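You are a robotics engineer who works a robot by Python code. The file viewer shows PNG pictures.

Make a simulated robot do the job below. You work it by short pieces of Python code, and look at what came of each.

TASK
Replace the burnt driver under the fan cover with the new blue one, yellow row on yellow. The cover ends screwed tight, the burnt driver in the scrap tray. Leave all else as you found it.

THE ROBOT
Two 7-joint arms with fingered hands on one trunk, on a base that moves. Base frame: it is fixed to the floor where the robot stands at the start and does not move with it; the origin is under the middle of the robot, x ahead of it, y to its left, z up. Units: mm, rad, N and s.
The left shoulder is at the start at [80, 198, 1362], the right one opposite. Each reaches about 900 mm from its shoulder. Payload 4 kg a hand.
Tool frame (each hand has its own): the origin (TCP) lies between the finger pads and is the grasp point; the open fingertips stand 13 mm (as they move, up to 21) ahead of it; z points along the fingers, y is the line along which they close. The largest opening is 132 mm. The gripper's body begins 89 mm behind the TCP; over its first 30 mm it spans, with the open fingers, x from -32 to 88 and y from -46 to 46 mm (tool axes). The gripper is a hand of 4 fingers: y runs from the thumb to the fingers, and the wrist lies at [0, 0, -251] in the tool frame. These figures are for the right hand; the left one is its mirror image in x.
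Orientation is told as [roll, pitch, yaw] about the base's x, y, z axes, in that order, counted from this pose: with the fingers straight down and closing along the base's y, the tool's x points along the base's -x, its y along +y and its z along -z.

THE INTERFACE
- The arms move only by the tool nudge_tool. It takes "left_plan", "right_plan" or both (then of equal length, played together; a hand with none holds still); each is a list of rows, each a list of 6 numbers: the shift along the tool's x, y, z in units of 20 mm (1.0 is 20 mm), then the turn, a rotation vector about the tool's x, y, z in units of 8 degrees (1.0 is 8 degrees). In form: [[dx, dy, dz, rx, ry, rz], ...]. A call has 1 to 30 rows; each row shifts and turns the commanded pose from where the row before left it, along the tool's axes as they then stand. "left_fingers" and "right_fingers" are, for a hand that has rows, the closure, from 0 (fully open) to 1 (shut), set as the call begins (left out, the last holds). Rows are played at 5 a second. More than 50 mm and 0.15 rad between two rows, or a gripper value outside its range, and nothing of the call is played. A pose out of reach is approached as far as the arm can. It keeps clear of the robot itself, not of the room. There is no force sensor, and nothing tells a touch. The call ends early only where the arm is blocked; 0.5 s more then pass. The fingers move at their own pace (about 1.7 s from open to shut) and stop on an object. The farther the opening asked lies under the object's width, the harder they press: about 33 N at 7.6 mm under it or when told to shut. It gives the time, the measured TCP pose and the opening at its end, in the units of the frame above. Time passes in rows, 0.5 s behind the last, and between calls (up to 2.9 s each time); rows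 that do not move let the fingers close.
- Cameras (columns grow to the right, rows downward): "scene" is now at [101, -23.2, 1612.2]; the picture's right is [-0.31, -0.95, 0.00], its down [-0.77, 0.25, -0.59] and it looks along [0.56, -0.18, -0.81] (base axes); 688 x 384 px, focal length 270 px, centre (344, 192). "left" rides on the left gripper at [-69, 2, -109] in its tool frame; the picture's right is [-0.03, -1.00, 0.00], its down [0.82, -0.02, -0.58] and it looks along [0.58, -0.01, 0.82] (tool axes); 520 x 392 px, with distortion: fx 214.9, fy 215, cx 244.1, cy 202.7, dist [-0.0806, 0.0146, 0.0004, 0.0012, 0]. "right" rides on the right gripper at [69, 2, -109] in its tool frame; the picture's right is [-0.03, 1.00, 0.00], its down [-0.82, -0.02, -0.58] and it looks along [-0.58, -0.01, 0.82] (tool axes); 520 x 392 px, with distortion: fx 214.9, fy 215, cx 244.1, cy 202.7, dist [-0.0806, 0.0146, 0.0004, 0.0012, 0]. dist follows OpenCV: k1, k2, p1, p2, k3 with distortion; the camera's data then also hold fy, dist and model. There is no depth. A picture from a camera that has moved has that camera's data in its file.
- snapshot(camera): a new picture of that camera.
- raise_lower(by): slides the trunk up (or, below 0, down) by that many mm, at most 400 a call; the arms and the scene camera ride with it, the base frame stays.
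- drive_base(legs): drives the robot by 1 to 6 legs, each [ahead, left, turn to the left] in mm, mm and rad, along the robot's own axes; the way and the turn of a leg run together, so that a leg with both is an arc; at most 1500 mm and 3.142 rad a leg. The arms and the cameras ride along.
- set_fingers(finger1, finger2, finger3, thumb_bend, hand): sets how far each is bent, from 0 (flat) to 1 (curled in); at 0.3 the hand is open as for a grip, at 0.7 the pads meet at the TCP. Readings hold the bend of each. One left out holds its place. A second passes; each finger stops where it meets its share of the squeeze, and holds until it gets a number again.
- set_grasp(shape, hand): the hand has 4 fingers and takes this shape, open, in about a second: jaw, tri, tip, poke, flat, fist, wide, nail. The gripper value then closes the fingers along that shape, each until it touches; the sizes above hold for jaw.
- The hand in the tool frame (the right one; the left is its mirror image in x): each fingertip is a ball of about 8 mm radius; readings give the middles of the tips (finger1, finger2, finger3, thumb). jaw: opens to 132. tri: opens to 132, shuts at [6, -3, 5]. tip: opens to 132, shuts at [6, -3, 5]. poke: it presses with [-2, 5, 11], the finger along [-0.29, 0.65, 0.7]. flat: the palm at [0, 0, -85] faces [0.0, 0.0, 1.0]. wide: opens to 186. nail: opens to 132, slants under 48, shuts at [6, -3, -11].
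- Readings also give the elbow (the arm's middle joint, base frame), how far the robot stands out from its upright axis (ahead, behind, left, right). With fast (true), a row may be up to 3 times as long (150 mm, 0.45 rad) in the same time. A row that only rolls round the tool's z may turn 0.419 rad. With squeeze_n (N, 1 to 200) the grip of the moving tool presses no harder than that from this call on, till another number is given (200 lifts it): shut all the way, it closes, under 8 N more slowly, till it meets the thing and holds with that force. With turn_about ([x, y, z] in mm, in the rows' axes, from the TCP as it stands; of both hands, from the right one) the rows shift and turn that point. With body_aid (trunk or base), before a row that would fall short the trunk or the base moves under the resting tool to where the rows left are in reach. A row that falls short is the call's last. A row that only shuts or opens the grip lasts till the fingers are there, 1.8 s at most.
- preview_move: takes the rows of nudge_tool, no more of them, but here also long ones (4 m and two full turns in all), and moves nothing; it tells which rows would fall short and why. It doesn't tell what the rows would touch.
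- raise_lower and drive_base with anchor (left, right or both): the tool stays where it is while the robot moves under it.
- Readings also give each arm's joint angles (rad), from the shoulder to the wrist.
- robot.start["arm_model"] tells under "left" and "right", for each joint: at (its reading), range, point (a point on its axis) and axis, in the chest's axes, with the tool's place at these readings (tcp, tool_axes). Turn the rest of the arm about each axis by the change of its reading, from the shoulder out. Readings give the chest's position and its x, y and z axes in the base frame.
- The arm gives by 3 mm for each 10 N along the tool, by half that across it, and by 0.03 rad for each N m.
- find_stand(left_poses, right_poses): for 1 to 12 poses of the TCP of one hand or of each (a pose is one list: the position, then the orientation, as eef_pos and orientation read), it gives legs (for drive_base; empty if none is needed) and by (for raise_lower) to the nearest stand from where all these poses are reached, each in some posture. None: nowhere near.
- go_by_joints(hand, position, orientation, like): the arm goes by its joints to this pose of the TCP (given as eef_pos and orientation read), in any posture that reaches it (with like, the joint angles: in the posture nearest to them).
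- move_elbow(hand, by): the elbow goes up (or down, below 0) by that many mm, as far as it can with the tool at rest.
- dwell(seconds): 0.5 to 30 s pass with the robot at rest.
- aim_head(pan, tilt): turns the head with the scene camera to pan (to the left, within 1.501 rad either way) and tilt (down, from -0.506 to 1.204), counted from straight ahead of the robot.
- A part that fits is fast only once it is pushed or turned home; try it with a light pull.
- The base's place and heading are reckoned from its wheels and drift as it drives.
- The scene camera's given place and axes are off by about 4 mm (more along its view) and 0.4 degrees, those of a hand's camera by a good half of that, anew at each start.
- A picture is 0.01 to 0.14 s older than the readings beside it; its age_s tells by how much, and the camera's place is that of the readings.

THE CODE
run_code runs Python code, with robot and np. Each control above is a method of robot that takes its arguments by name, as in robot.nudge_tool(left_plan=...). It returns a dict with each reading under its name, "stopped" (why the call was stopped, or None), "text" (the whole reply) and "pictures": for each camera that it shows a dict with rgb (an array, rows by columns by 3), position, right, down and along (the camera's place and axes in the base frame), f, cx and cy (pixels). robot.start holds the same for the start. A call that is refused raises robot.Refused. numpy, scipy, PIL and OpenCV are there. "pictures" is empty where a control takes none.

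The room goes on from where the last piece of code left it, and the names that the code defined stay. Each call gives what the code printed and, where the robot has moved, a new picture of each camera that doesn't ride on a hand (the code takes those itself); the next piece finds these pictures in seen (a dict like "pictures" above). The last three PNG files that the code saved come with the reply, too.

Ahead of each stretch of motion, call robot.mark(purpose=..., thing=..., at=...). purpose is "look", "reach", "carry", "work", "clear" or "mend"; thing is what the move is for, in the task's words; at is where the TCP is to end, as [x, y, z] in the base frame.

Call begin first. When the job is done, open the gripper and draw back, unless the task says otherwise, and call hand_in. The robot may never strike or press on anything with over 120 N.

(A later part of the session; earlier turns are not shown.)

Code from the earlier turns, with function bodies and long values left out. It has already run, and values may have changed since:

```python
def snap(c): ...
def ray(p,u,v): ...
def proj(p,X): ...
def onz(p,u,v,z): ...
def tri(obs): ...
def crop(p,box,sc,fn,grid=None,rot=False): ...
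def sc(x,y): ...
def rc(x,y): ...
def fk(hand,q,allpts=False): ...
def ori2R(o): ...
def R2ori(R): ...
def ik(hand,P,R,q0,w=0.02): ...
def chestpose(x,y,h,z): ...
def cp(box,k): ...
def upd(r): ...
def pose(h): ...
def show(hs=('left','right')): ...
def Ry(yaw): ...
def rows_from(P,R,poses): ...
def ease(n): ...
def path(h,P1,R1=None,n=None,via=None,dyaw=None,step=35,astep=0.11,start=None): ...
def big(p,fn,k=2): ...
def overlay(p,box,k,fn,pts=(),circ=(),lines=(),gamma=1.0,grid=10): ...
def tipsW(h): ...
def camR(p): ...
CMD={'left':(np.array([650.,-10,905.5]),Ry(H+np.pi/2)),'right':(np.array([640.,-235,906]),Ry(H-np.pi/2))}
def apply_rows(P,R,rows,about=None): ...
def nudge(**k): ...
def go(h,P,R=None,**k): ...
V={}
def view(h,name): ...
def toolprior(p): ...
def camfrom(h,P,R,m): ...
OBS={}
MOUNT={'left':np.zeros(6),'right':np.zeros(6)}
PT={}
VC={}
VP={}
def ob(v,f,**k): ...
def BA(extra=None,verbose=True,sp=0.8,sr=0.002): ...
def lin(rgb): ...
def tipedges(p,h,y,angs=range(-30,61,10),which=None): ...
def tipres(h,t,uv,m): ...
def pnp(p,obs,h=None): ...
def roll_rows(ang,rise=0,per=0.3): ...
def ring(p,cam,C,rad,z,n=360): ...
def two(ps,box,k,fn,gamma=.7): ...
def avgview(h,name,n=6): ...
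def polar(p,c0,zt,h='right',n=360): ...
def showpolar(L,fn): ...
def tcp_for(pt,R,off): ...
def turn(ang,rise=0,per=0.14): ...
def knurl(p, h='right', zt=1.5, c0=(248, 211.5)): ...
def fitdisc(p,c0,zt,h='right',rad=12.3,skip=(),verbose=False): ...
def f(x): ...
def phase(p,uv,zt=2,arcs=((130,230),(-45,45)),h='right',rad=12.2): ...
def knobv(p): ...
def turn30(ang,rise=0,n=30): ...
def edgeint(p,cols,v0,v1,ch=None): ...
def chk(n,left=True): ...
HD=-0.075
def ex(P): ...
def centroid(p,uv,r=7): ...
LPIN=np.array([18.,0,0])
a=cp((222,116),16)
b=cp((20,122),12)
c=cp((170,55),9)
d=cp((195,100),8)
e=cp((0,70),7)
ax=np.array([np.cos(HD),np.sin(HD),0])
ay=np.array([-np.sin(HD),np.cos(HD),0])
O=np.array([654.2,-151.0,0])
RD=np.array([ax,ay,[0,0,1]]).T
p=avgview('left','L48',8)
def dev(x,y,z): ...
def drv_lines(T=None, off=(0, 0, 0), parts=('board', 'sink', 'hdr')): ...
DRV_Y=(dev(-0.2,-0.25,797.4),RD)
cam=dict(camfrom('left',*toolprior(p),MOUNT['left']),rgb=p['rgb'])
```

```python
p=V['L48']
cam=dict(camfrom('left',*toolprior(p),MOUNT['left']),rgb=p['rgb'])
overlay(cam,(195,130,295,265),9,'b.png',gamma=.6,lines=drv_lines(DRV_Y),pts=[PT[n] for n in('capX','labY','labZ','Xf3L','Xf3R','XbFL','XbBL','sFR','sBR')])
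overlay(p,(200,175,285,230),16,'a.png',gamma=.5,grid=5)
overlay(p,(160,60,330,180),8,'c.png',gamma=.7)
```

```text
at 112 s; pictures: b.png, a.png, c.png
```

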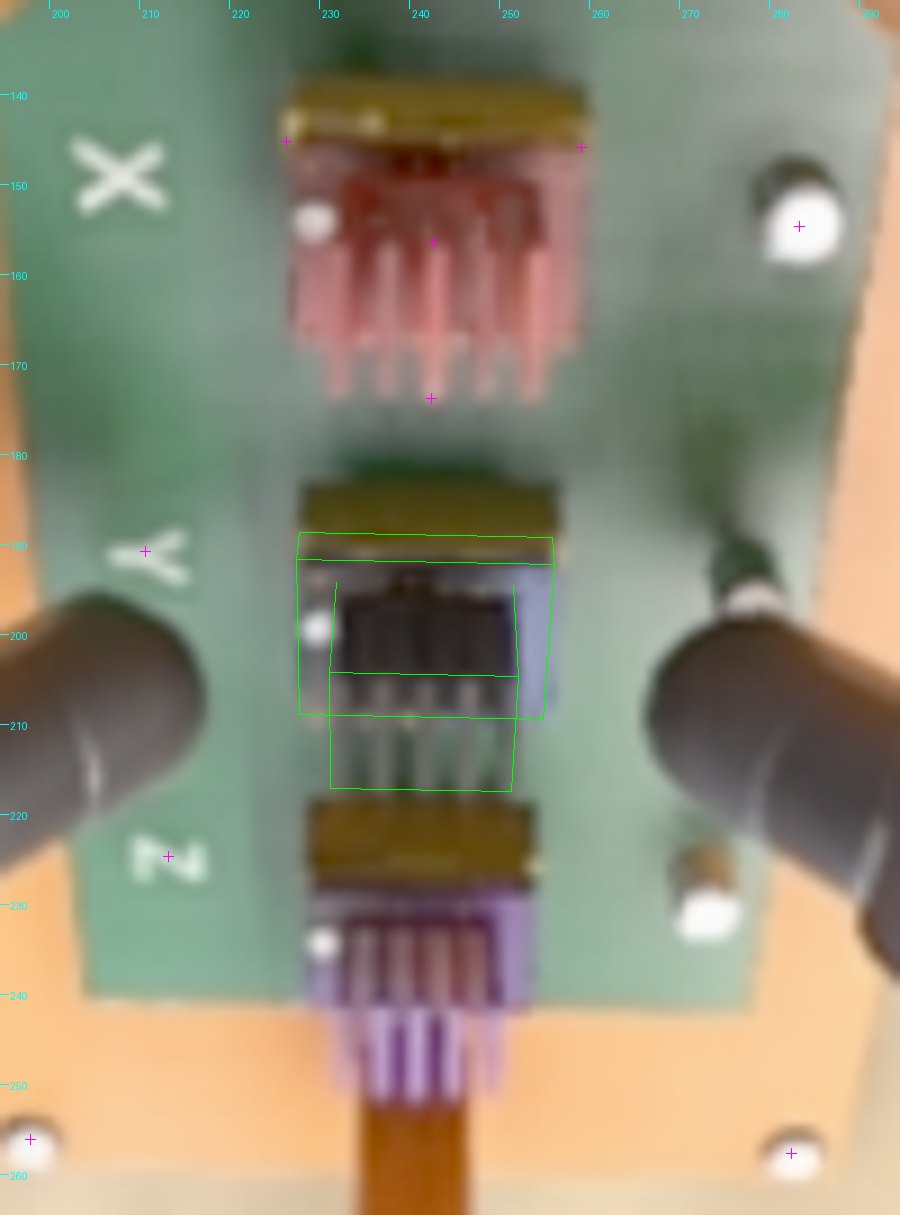

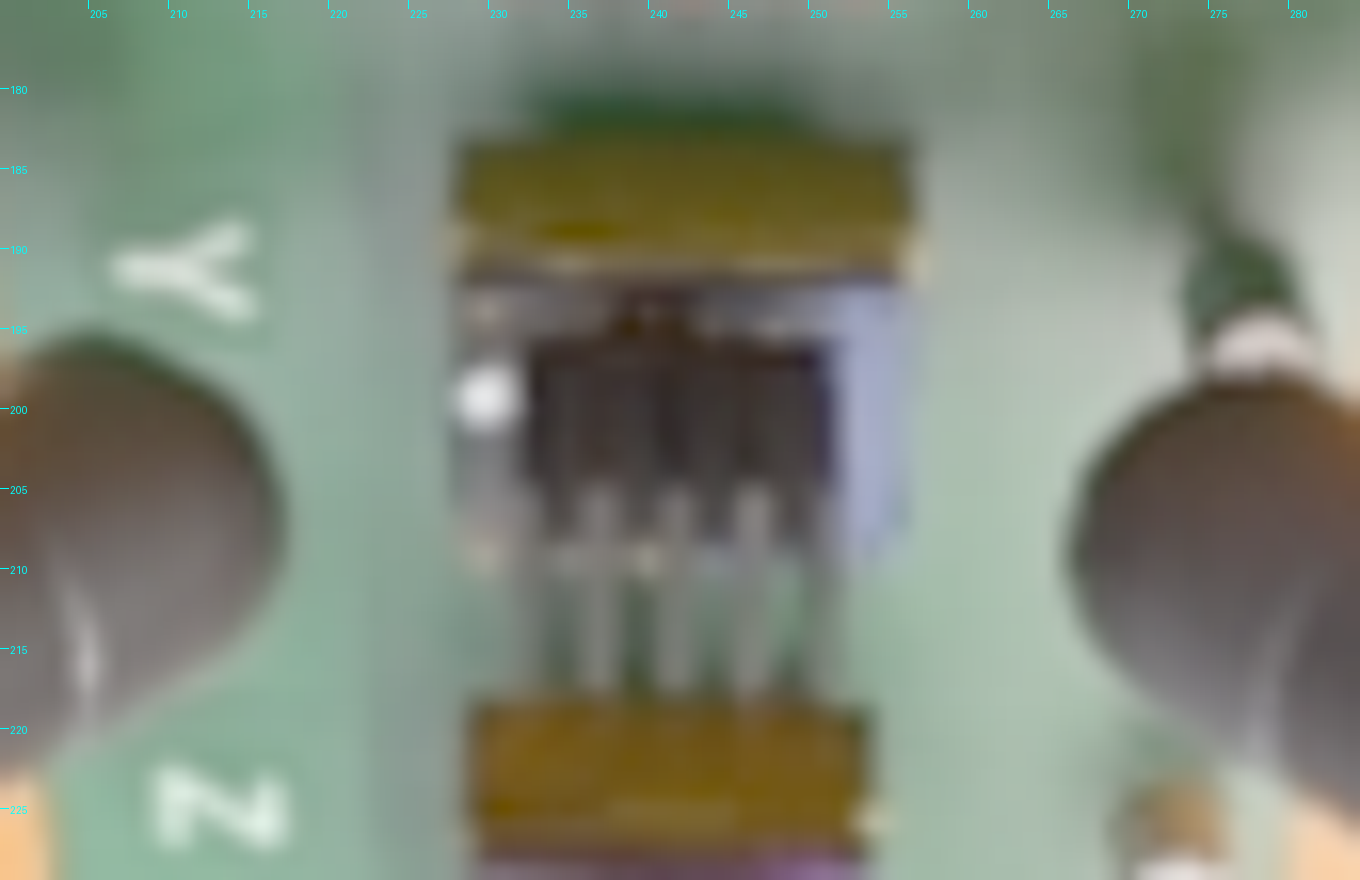

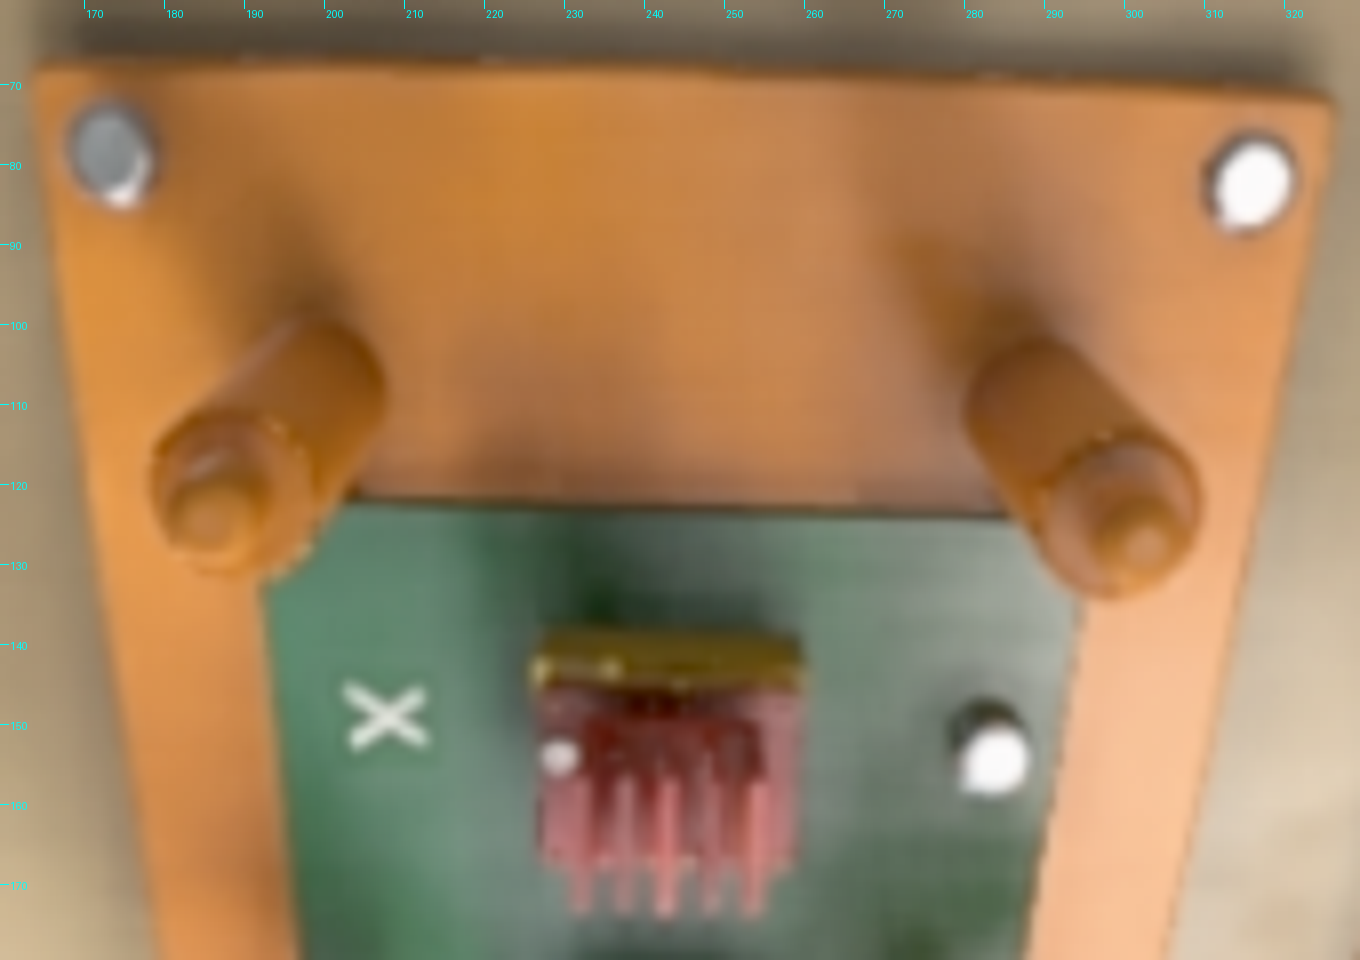

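```python
upd(robot.set_fingers(finger2=0.73,finger3=0.73,hand='left'))
show(['left'])
p=avgview('left','L49',8)
DRV_G=(CMD['left'][0].copy(),CMD['left'][1].copy())
robot.mark(purpose='work',thing='burnt driver',at=[655.7,-133.7,825])
nudge(left_plan=[[0]*6]+[[0,0,-d/20,0,0,0] for d in(1.5,2,2.5,2.5,2.5,1)],squeeze_n=200)
show(['left'])
p=avgview('left','L50',8)
two([V['L49'],V['L50']],(210,160,275,235),11,'a.png',gamma=.5)
```

```text
left [655.9, -132.7, 814.4] [-0.002, 0.0, 1.492] w 179.7 q [-0.276, -0.316, 0.719, 1.517, 2.171, 2.482, -0.688] 
   tips [[-18.2, 96.4, -7.6], [19.2, 13.4, 4.6], [17.8, -12.8, 4.3], [-18.6, -98.0, -8.6]] bend [0.08, 0.67, 0.67, 0.23]
stopped None t 112.5 chest [235.8, -200.5, 1295.6]
left cmd [ 655.7 -133.7  825. ] yaw 1.496 read-cmd [-0.8 -0.2 -0.6] mrad [ 0.   0.  -3.8] w 180.7
left [654.9, -133.9, 824.4] [0.0, 0.0, 1.492] w 180.7 q [-0.279, -0.33, 0.763, 1.51, 2.133, 2.531, -0.723] 
   tips [[-18.2, 96.4, -7.6], [17.6, 9.1, 3.7], [18.0, -9.2, 3.9], [-18.4, -98.8, -9.0]] bend [0.08, 0.7, 0.7, 0.28]
stopped None t 114.3 chest [235.9, -200.6, 1295.5]
at 114 s; pictures: scene, a.png
```

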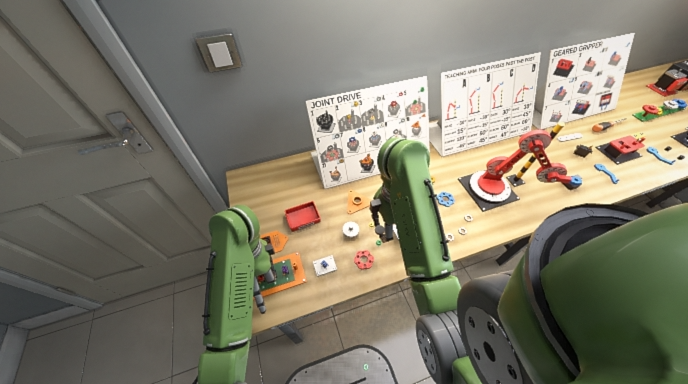

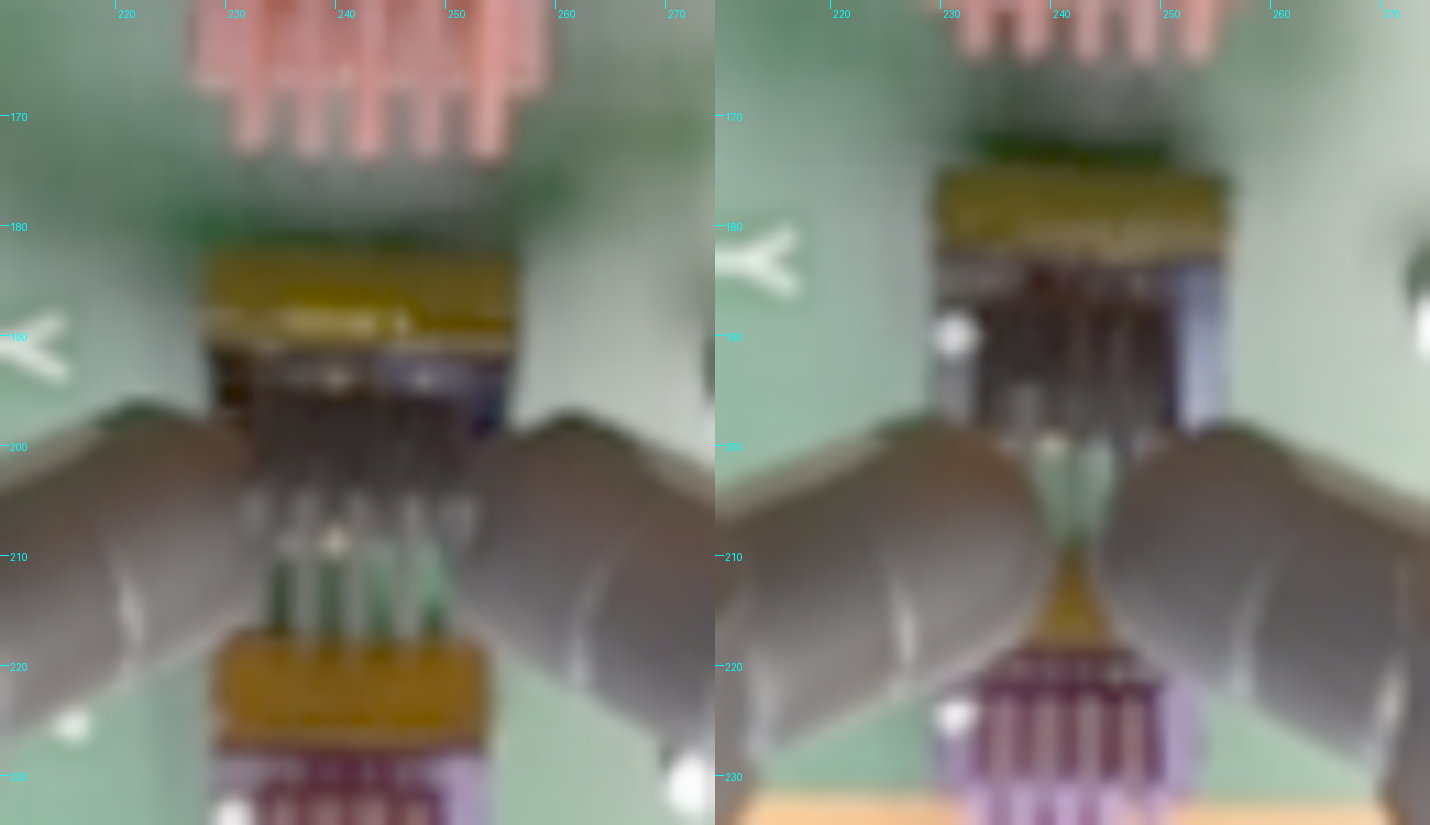

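```python
robot.mark(purpose='mend',thing='burnt driver',at=[655.7,-133.7,811.3])
upd(robot.set_fingers(finger2=0.625,finger3=0.625,hand='left'))
nudge(left_plan=go('left',[655.7,-133.7,811.3],n=3),squeeze_n=200)
show(['left'])
p=avgview('left','L51',8)
upd(robot.set_fingers(finger2=0.82,finger3=0.82,hand='left'))
show(['left'])
p=avgview('left','L52',8)
two([V['L51'],V['L52']],(210,160,275,235),11,'a.png',gamma=.5)
```

```text
left cmd [ 655.7 -133.7  811.3] yaw 1.496 read-cmd [-1.8 -0.1 -0.5] mrad [ 0.   0.  -3.8] w 179.3
left [653.9, -133.8, 810.8] [0.0, 0.0, 1.492] w 179.3 q [-0.278, -0.311, 0.71, 1.517, 2.178, 2.471, -0.679] 
   tips [[-18.2, 96.4, -7.6], [18.2, 21.4, 4.4], [18.0, -22.0, 4.6], [-18.2, -97.9, -8.1]] bend [0.08, 0.62, 0.62, 0.23]
stopped None t 116.3 chest [235.9, -200.5, 1295.5]
left [653.8, -133.7, 810.4] [0.0, -0.001, 1.492] w 179.3 q [-0.278, -0.312, 0.709, 1.517, 2.178, 2.471, -0.677] 
   tips [[-18.2, 96.4, -7.6], [18.3, 11.8, 3.5], [18.2, -12.4, 3.2], [-18.2, -97.9, -8.1]] bend [0.08, 0.68, 0.68, 0.25]
stopped None t 117.3 chest [236.0, -200.5, 1295.5]
at 117 s; pictures: scene, a.png
```

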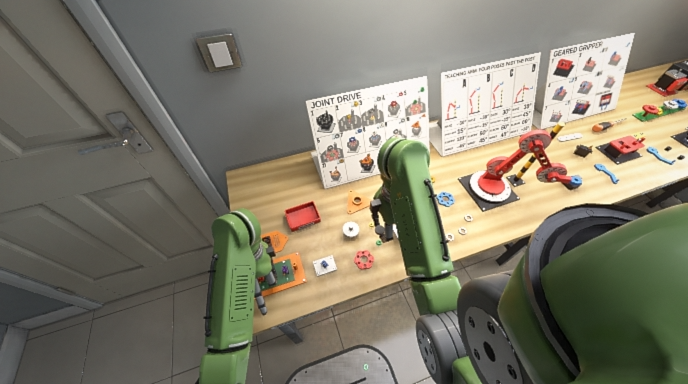

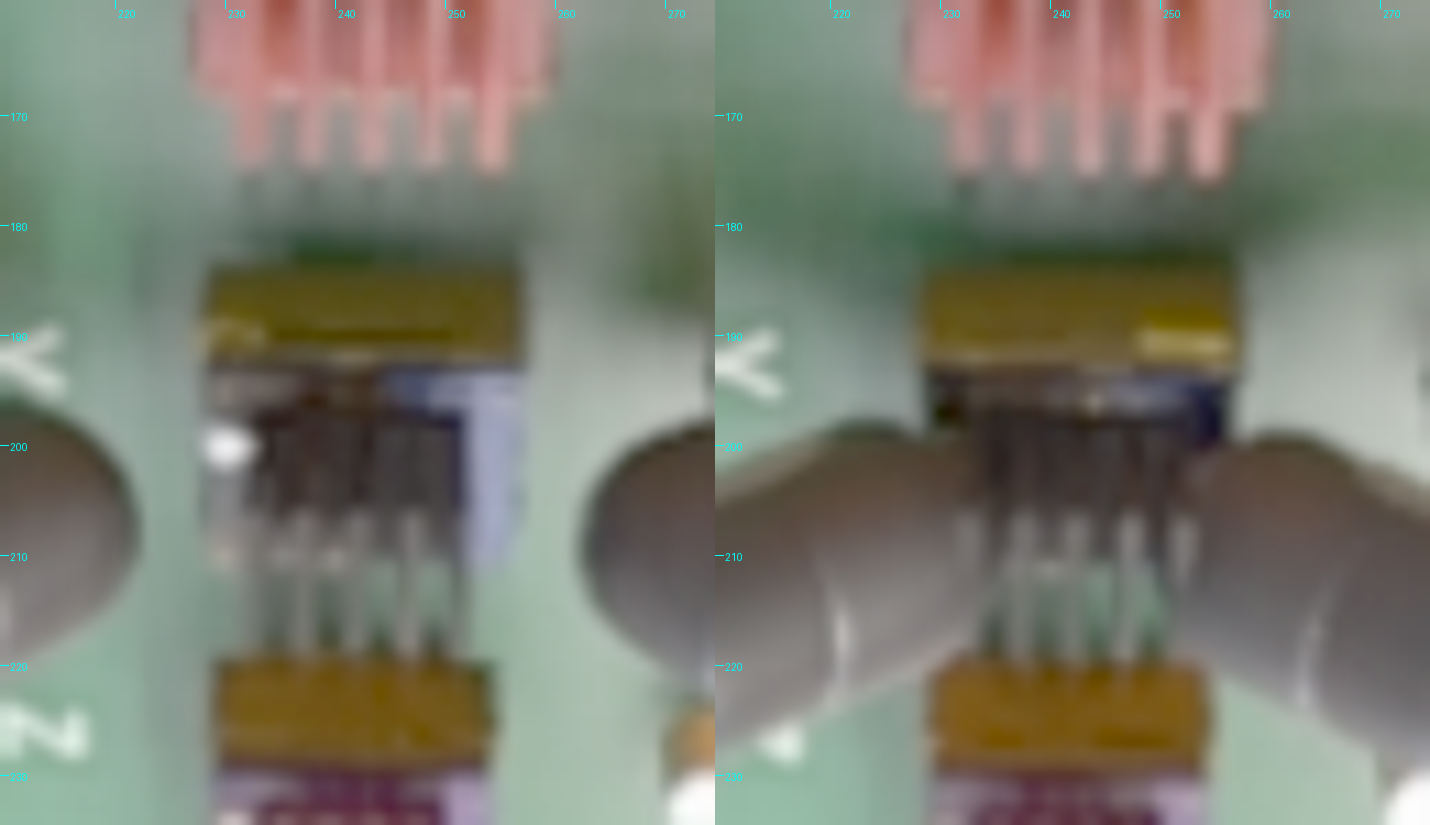

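```python
robot.mark(purpose='work',thing='burnt driver',at=[655.7,-133.7,825])
nudge(left_plan=[[0,0,-d/20,0,0,0] for d in(2.5,2.5)])
show(['left'])
p=avgview('left','L53',8)
two([V['L52'],V['L53']],(210,160,275,235),11,'a.png',gamma=.5)
```

```text
left cmd [ 655.7 -133.7  816.3] yaw 1.496 read-cmd [ 0.1  1.1 -3.7] mrad [ 7.21  2.46 -2.79] w 180.5
left [655.8, -132.6, 812.6] [0.003, -0.007, 1.493] w 180.5 q [-0.279, -0.314, 0.719, 1.513, 2.166, 2.482, -0.686] 
   tips [[-18.2, 96.4, -7.6], [18.3, 11.8, 3.5], [18.2, -12.4, 3.2], [-17.9, -98.6, -9.5]] bend [0.08, 0.68, 0.68, 0.27]
stopped None t 117.9 chest [235.1, -200.6, 1295.5]
at 118 s; pictures: scene, a.png
```

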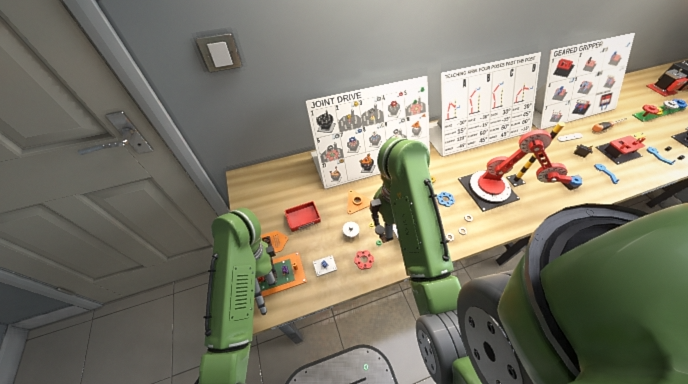

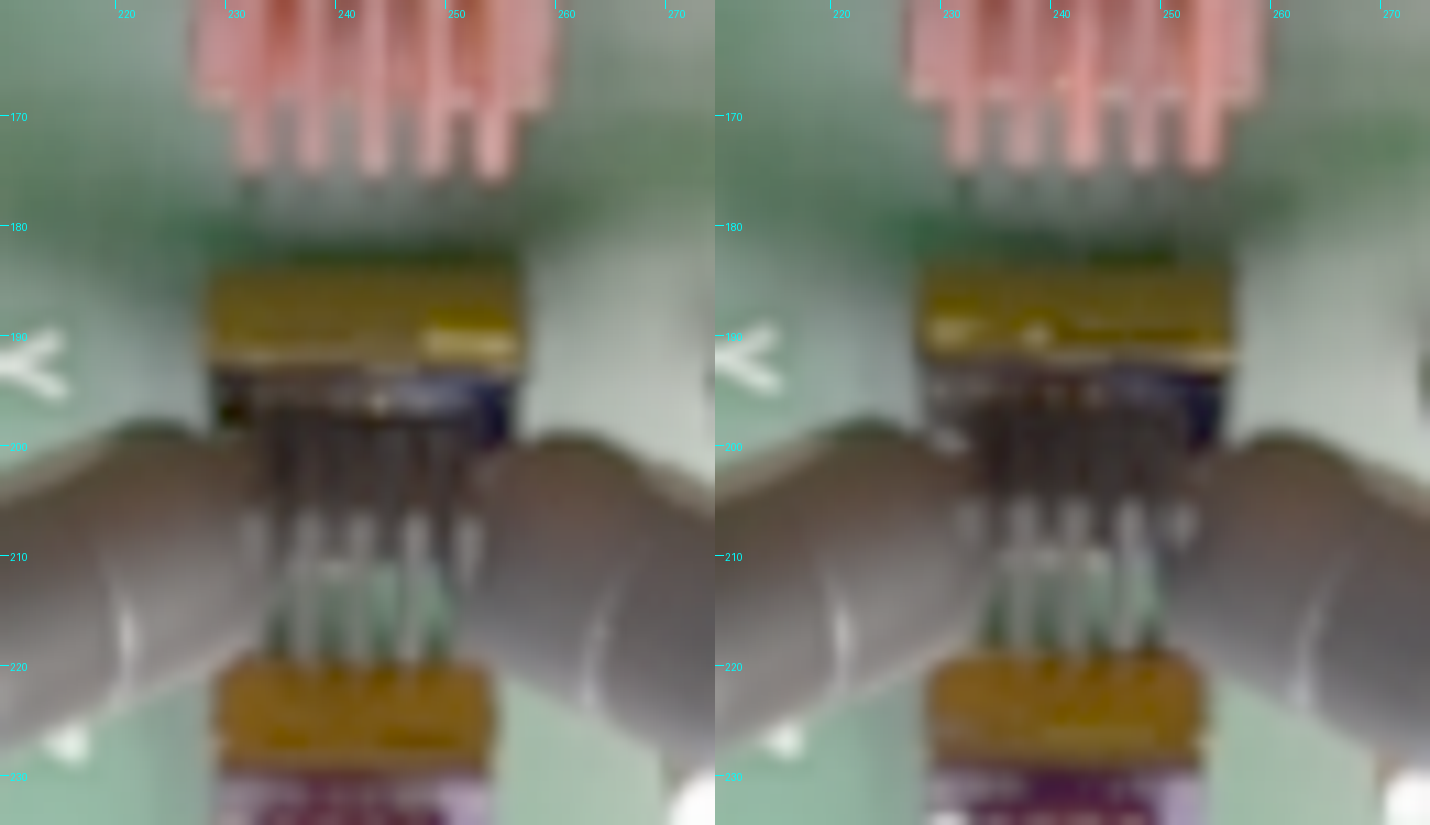

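```python
nudge(left_plan=[[0,0,-d/20,0,0,0] for d in(2.5,1.5)])
show(['left'])
p=avgview('left','L54',8)
two([V['L53'],V['L54']],(210,160,275,235),11,'a.png',gamma=.5)
```

```text
left cmd [ 655.7 -133.7  820.3] yaw 1.496 read-cmd [0.6 0.1 1.6] mrad [ 0.   0.  -2.8] w 180.2
left [656.3, -133.6, 821.9] [0.0, 0.0, 1.493] w 180.2 q [-0.276, -0.321, 0.745, 1.511, 2.149, 2.512, -0.71] 
   tips [[-18.2, 96.4, -7.6], [18.6, 10.0, 1.6], [17.4, -10.5, 1.7], [-17.9, -98.6, -9.5]] bend [0.08, 0.7, 0.7, 0.28]
stopped None t 118.8 chest [234.9, -200.7, 1295.7]
at 119 s; pictures: scene, a.png
```

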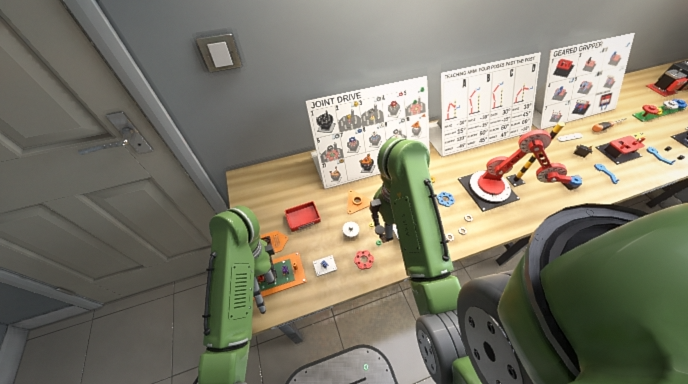

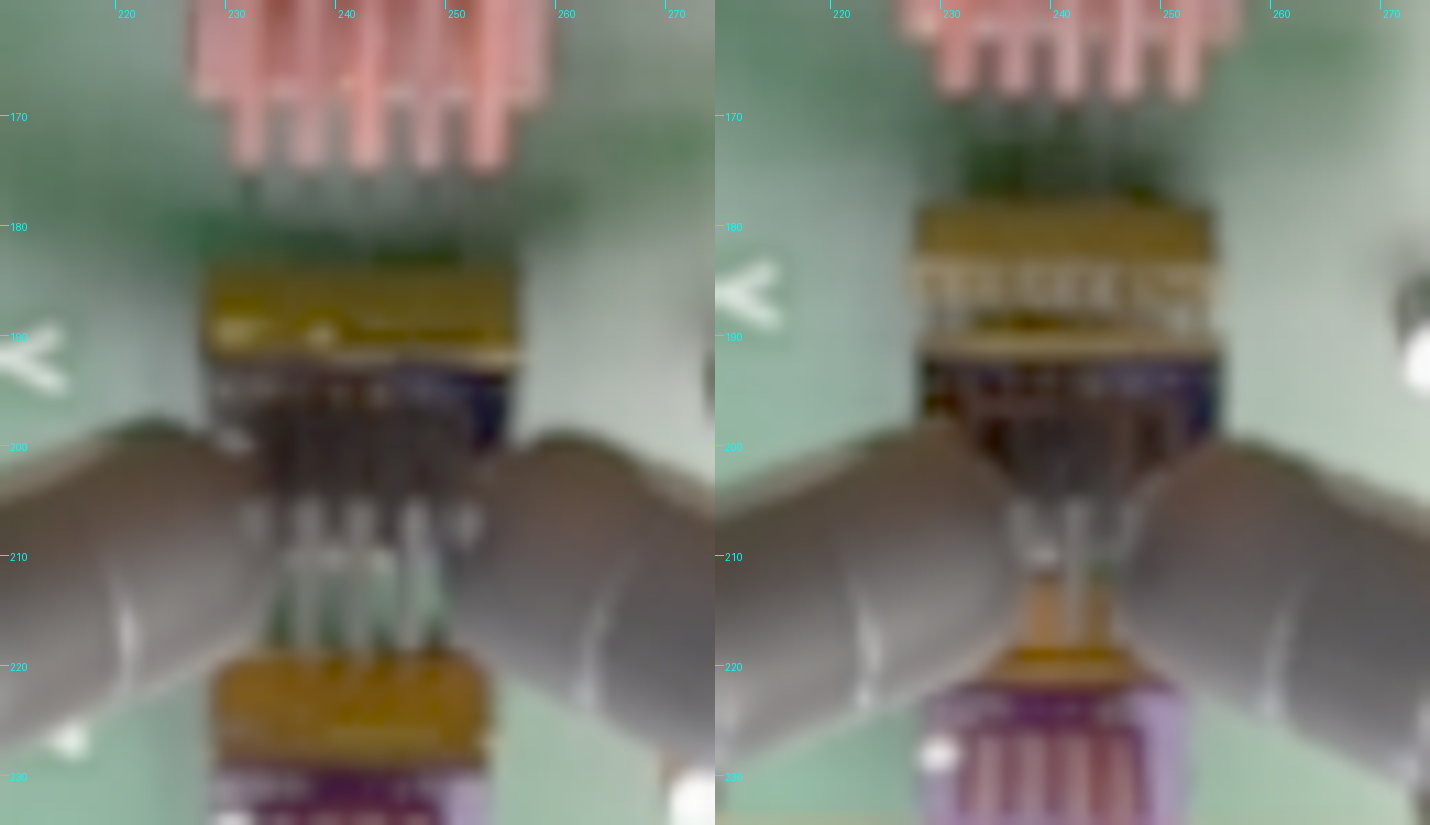

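```python
upd(robot.set_fingers(finger2=0.685,finger3=0.685,hand='left'))
show(['left'])
p=avgview('left','L55',8)
two([V['L54'],V['L55']],(210,160,275,235),11,'a.png',gamma=.5)
```

```text
left [655.8, -133.7, 822.4] [0.0, 0.0, 1.493] w 179.6 q [-0.276, -0.323, 0.747, 1.511, 2.147, 2.513, -0.712] 
   tips [[-18.2, 96.4, -7.6], [18.5, 13.5, 6.8], [17.9, -13.6, 7.6], [-18.8, -97.8, -7.9]] bend [0.08, 0.66, 0.66, 0.26]
stopped None t 120.0 chest [234.5, -200.7, 1295.7]
at 120 s; pictures: scene, a.png
```

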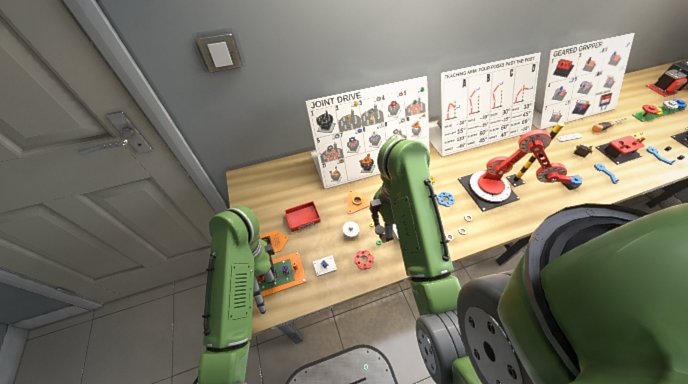

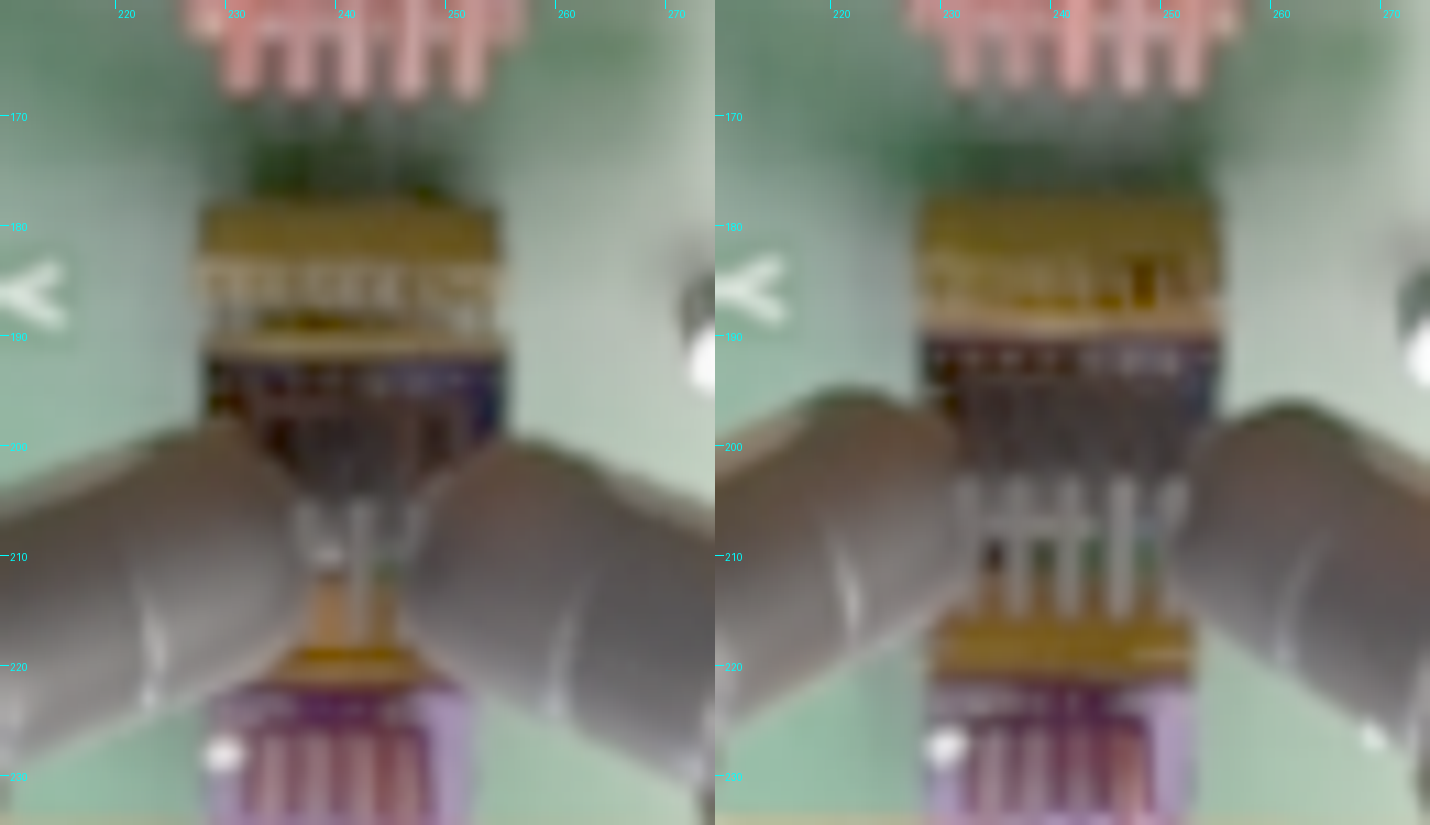

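```python
robot.mark(purpose='carry',thing='burnt driver',at=[808,-266,806])
nudge(left_plan=[[0,0,-d/20,0,0,0] for d in(2,4,7,8,4)])
show(['left'])
p=avgview('left','L56',8)
two([V['L55'],V['L56']],(210,150,275,235),10,'a.png',gamma=.5)
# tray rim from earlier views
crop(V['R16'],(185,250,305,335),10,'b.png',grid=10)
crop(V['R4'],(375,70,520,225),7,'c.png',grid=10)
```

```text
left cmd [ 655.7 -133.7  845.3] yaw 1.496 read-cmd [ 1.5 -0.5  1. ] mrad [ 0.15  1.99 -2.8 ] w 179.3
left [657.2, -134.2, 846.3] [0.002, 0.0, 1.493] w 179.3 q [-0.276, -0.363, 0.86, 1.485, 2.058, 2.623, -0.799] 
   tips [[-18.2, 96.4, -7.6], [18.0, 12.7, 6.4], [18.1, -11.6, 5.9], [-18.8, -97.8, -7.9]] bend [0.08, 0.67, 0.67, 0.25]
stopped None t 121.4 chest [234.8, -200.7, 1295.6]
at 121 s; pictures: scene, a.png, b.png, c.png
```

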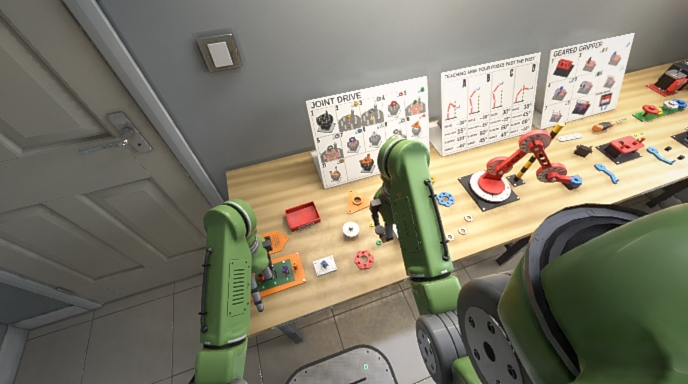

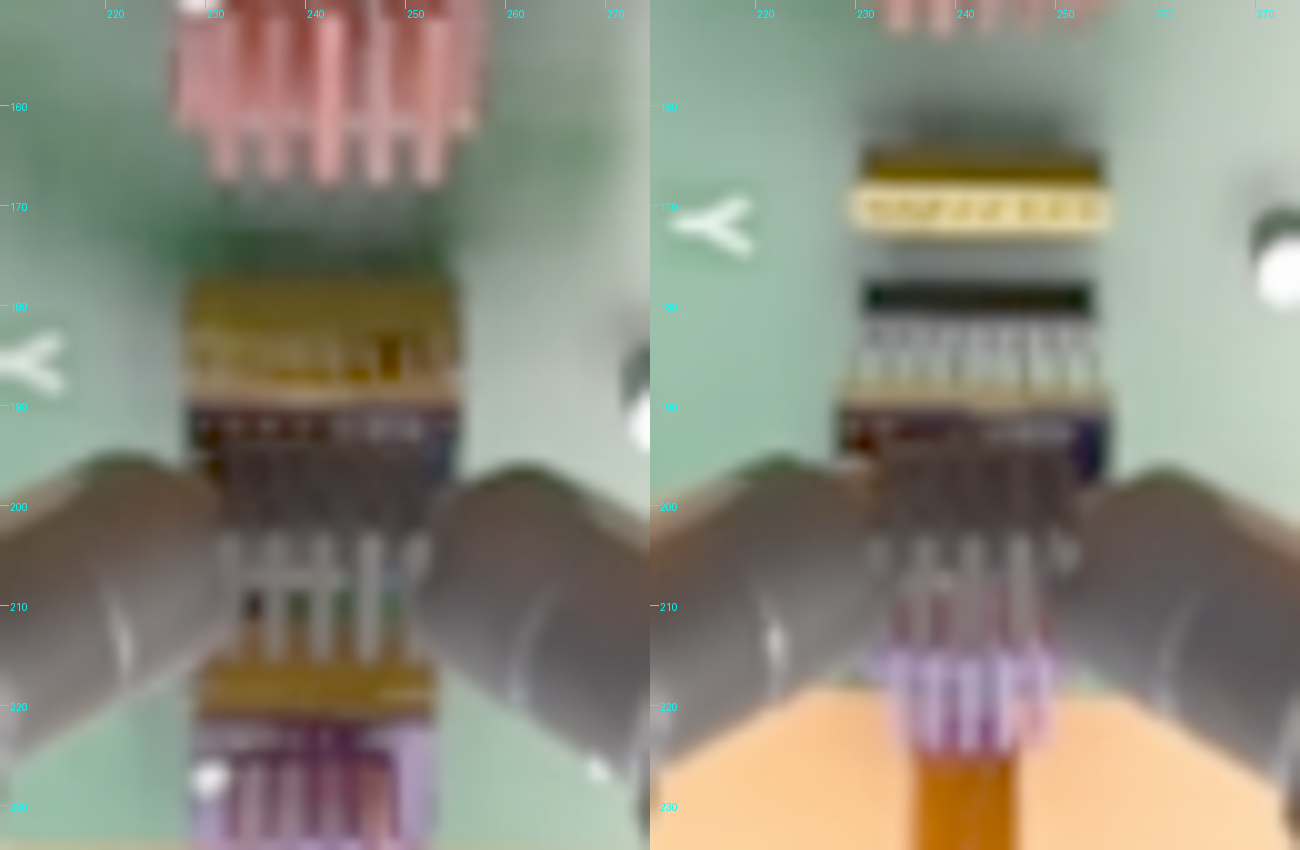

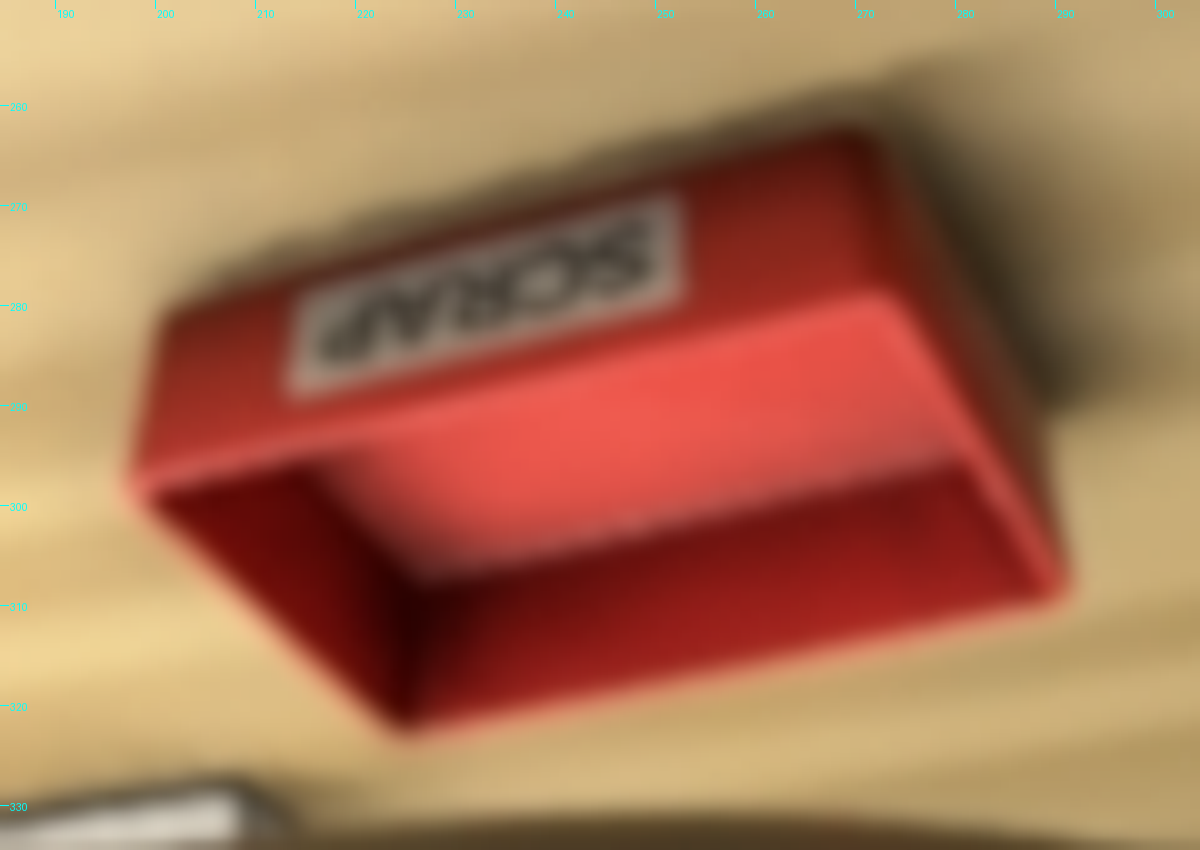

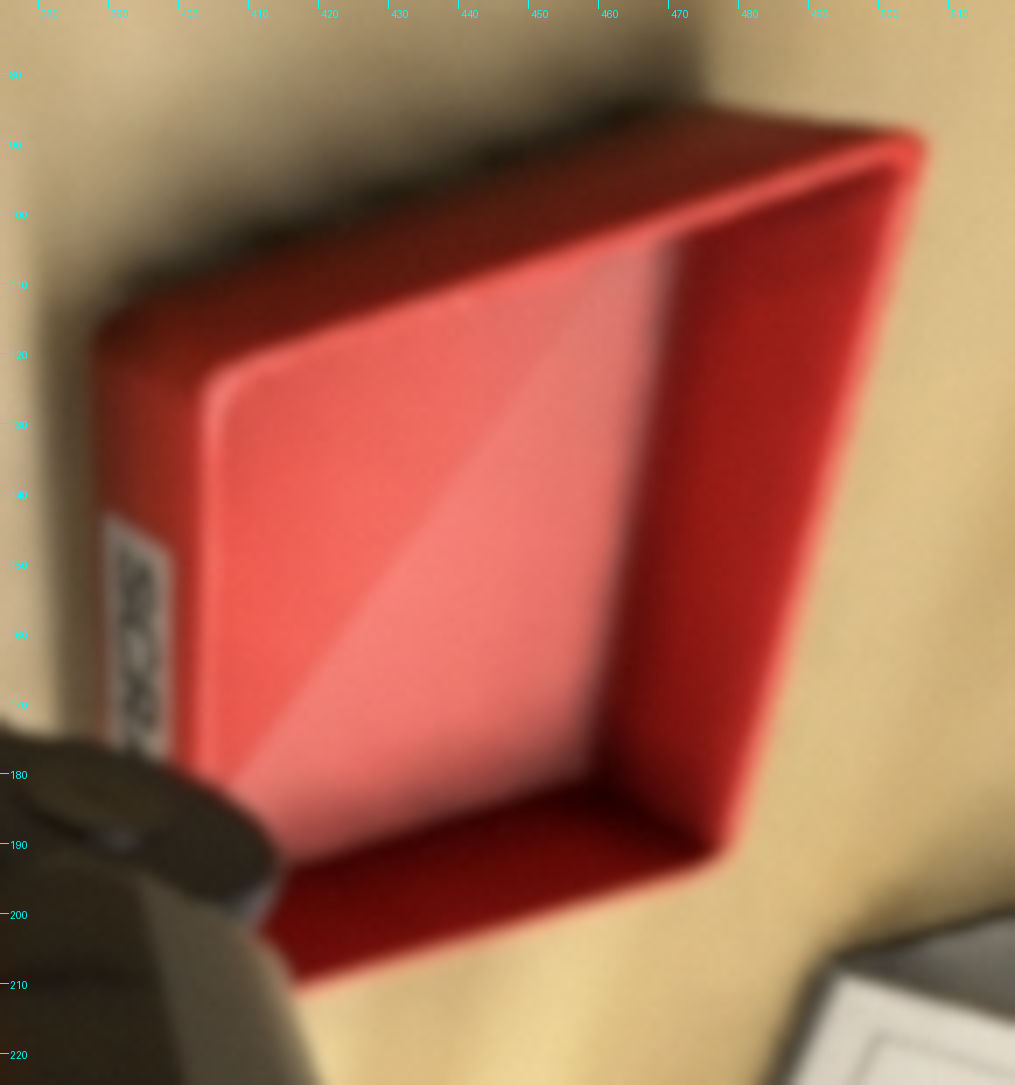

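```python
cR16=camfrom('right',*toolprior(V['R16']),MOUNT['right']); a=cp((185,250),10); b=cp((375,70),7)
TR={}
for n,x,y in(('FL',(880,290),(207,375)),('BL',(1068,600),(925,130)),('BR',(400,743),(730,865)),('floorBR',(420,580),(590,770))):
    X,e=tri([(cR16,*a(*x)),(VC['R4'],*b(*y))]); TR[n]=X; print(n,X,e)
TR['FR']=onz(cR16,*a(125,483),TR['FL'][2]);print(TR['FR'])
Tc=np.mean([TR[n] for n in('FL','BL','BR','FR')],0); print(Tc, np.degrees(np.arctan2(*(TR['BL']-TR['FL'])[[1,0]])),np.linalg.norm(TR['BL']-TR['FL']),np.linalg.norm(TR['BL']-TR['BR']))
```

```text
FL [ 770.63 -239.5   801.08] [0.2, 0.2]
BL [ 844.66 -241.26  801.31] [0.0, 0.0]
BR [ 841.1  -337.99  802.73] [0.7, 0.7]
floorBR [ 839.65 -335.48  779.58] [0.4, 0.4]
[ 769.37 -336.96  801.08]
[ 806.44 -288.93  801.55] -1.3643297171315483 74.04514315897556 96.80390254972329
at 121 s; pictures: none, as the robot has not moved
```

```python
print('sign corner',onz(VC['R4'],*b(840,965),778))
tgt=tcp_for([805,-286,809],CMD['left'][1],LPIN)
rows=go('left',tgt,n=12,via=[[670,-150,870],[tgt[0],tgt[1],895]])
print(robot.preview_move(left_plan=rows)['text'])
nudge(left_plan=rows)
show(['left'])
p=avgview('left','L57',4); big(p,'a.png')
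two([V['L56'],V['L57']],(210,150,275,235),10,'b.png',gamma=.6)
```

```text
sign corner [ 890.87 -399.65  778.  ]
every row is in reach
left fingertips at the last pose, as now bent (base frame): [[712.0, -243.0, 817.0], [792.0, -285.0, 804.0], [817.0, -287.0, 804.0], [905.0, -257.0, 818.0]]
left cmd [ 806.35 -268.05  809.  ] yaw 1.496 read-cmd [ 0.35 -0.75  0.8 ] mrad [ 2.15  1.84 -2.79] w 179.2
left [806.7, -268.8, 809.8] [0.002, -0.002, 1.493] w 179.2 q [-0.412, 0.527, 0.298, 0.873, 2.424, 2.1, -0.297] 
   tips [[-18.2, 96.4, -7.6], [18.0, 12.7, 6.4], [18.1, -11.6, 5.9], [-18.8, -97.8, -7.9]] bend [0.08, 0.67, 0.67, 0.25]
stopped None t 124.3 chest [235.2, -200.6, 1293.2]
at 124 s; pictures: scene, a.png, b.png
```

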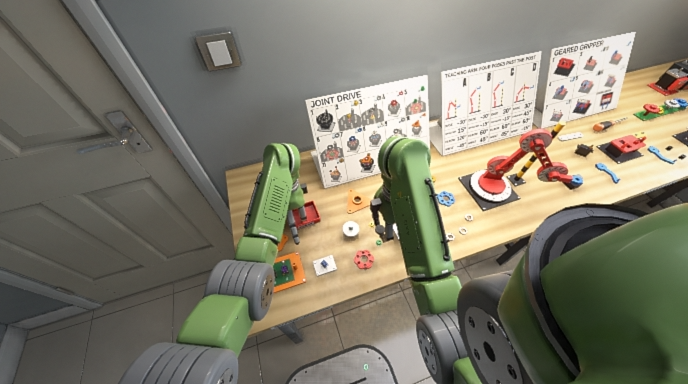

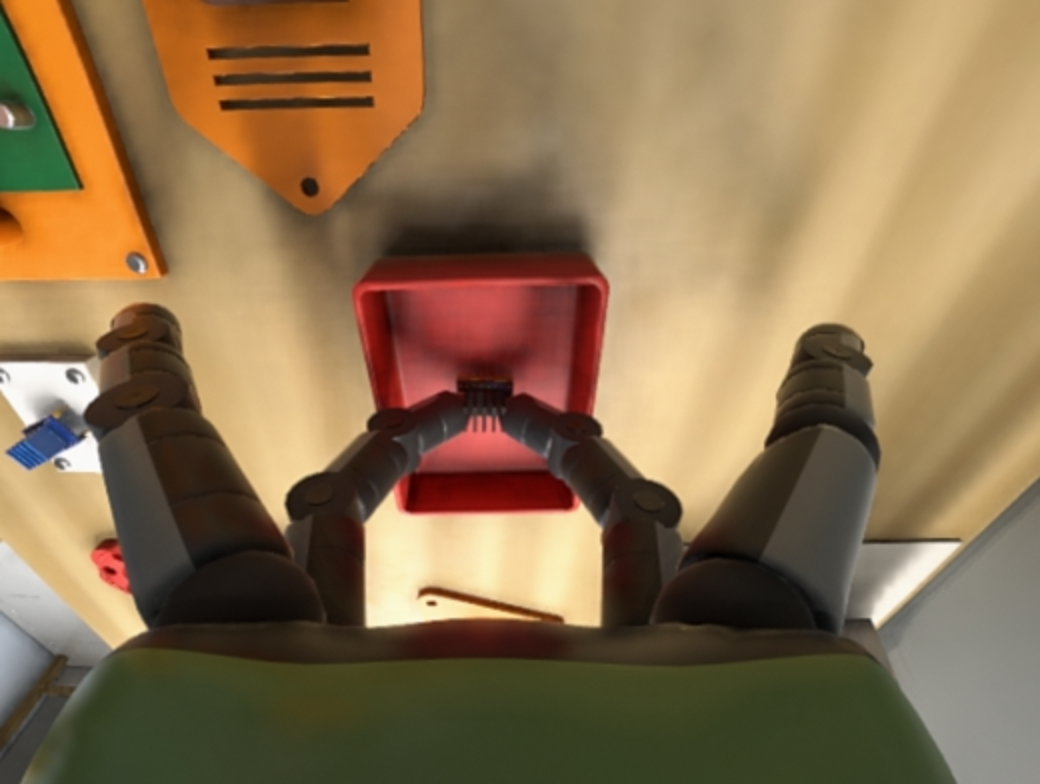

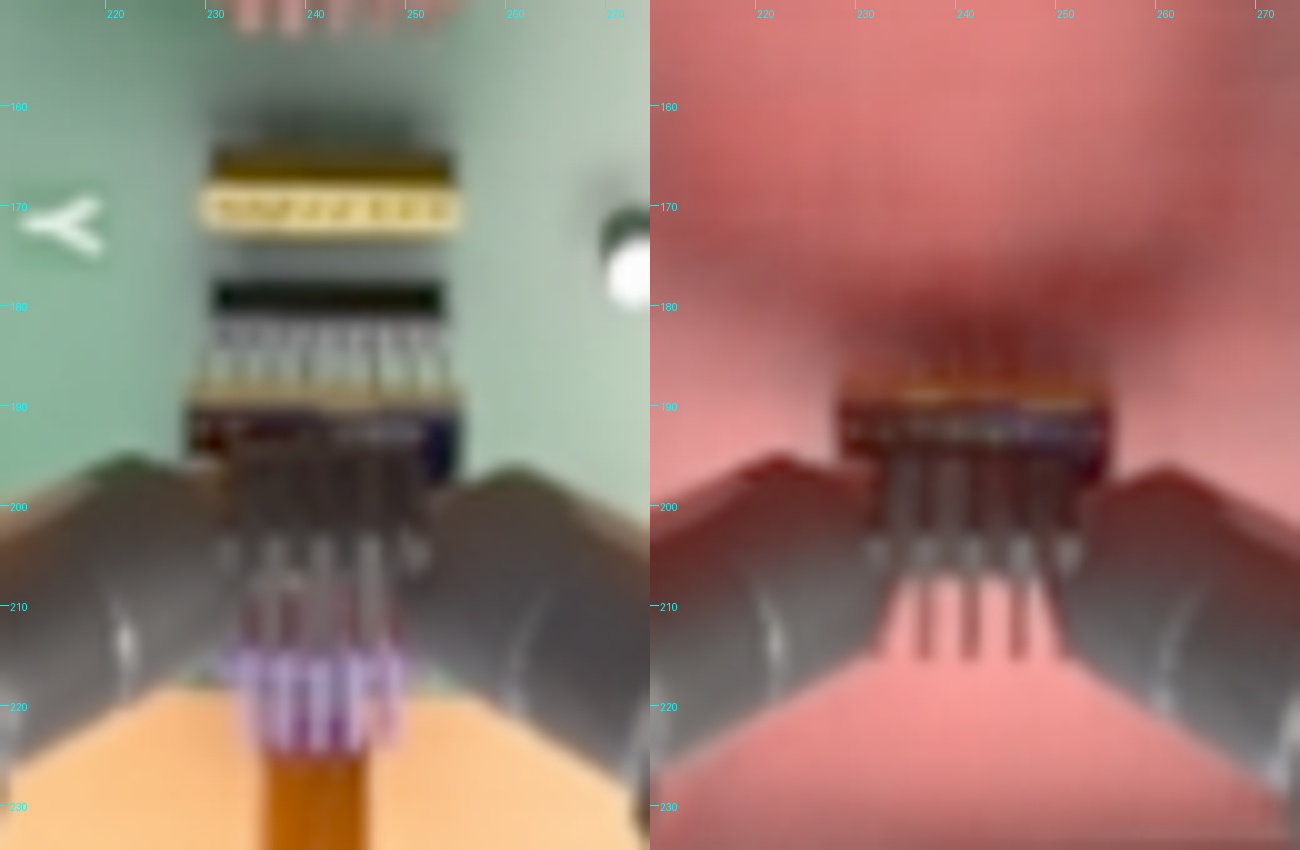

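```python
nudge(left_plan=[[0,0,1.5/20,0,0,0]])
robot.mark(purpose='clear',thing='burnt driver',at=[806,-268,808])
upd(robot.set_fingers(finger2=0.625,finger3=0.625,hand='left'))
show(['left'])
p=avgview('left','L58',8)
overlay(p,(200,160,285,235),10,'a.png',gamma=.6)
overlay(p,(0,120,100,250),10,'b.png',gamma=.7)
overlay(V['L47'],(200,245,250,292),20,'c.png',gamma=.8,grid=5)
```

```text
left cmd [ 806.35 -268.05  807.5 ] yaw 1.496 read-cmd [-0.95 -1.85  2.1 ] mrad [ 0.15  1.99 -2.8 ] w 179.2
left [805.5, -269.9, 809.6] [0.0, 0.0, 1.493] w 179.2 q [-0.412, 0.525, 0.297, 0.874, 2.428, 2.094, -0.295] 
   tips [[-18.2, 96.4, -7.6], [18.0, 20.7, 5.8], [17.3, -20.1, 6.6], [-18.8, -97.8, -7.9]] bend [0.08, 0.63, 0.62, 0.23]
stopped None t 126.0 chest [235.3, -200.6, 1293.2]
at 126 s; pictures: scene, a.png, b.png, c.png
```

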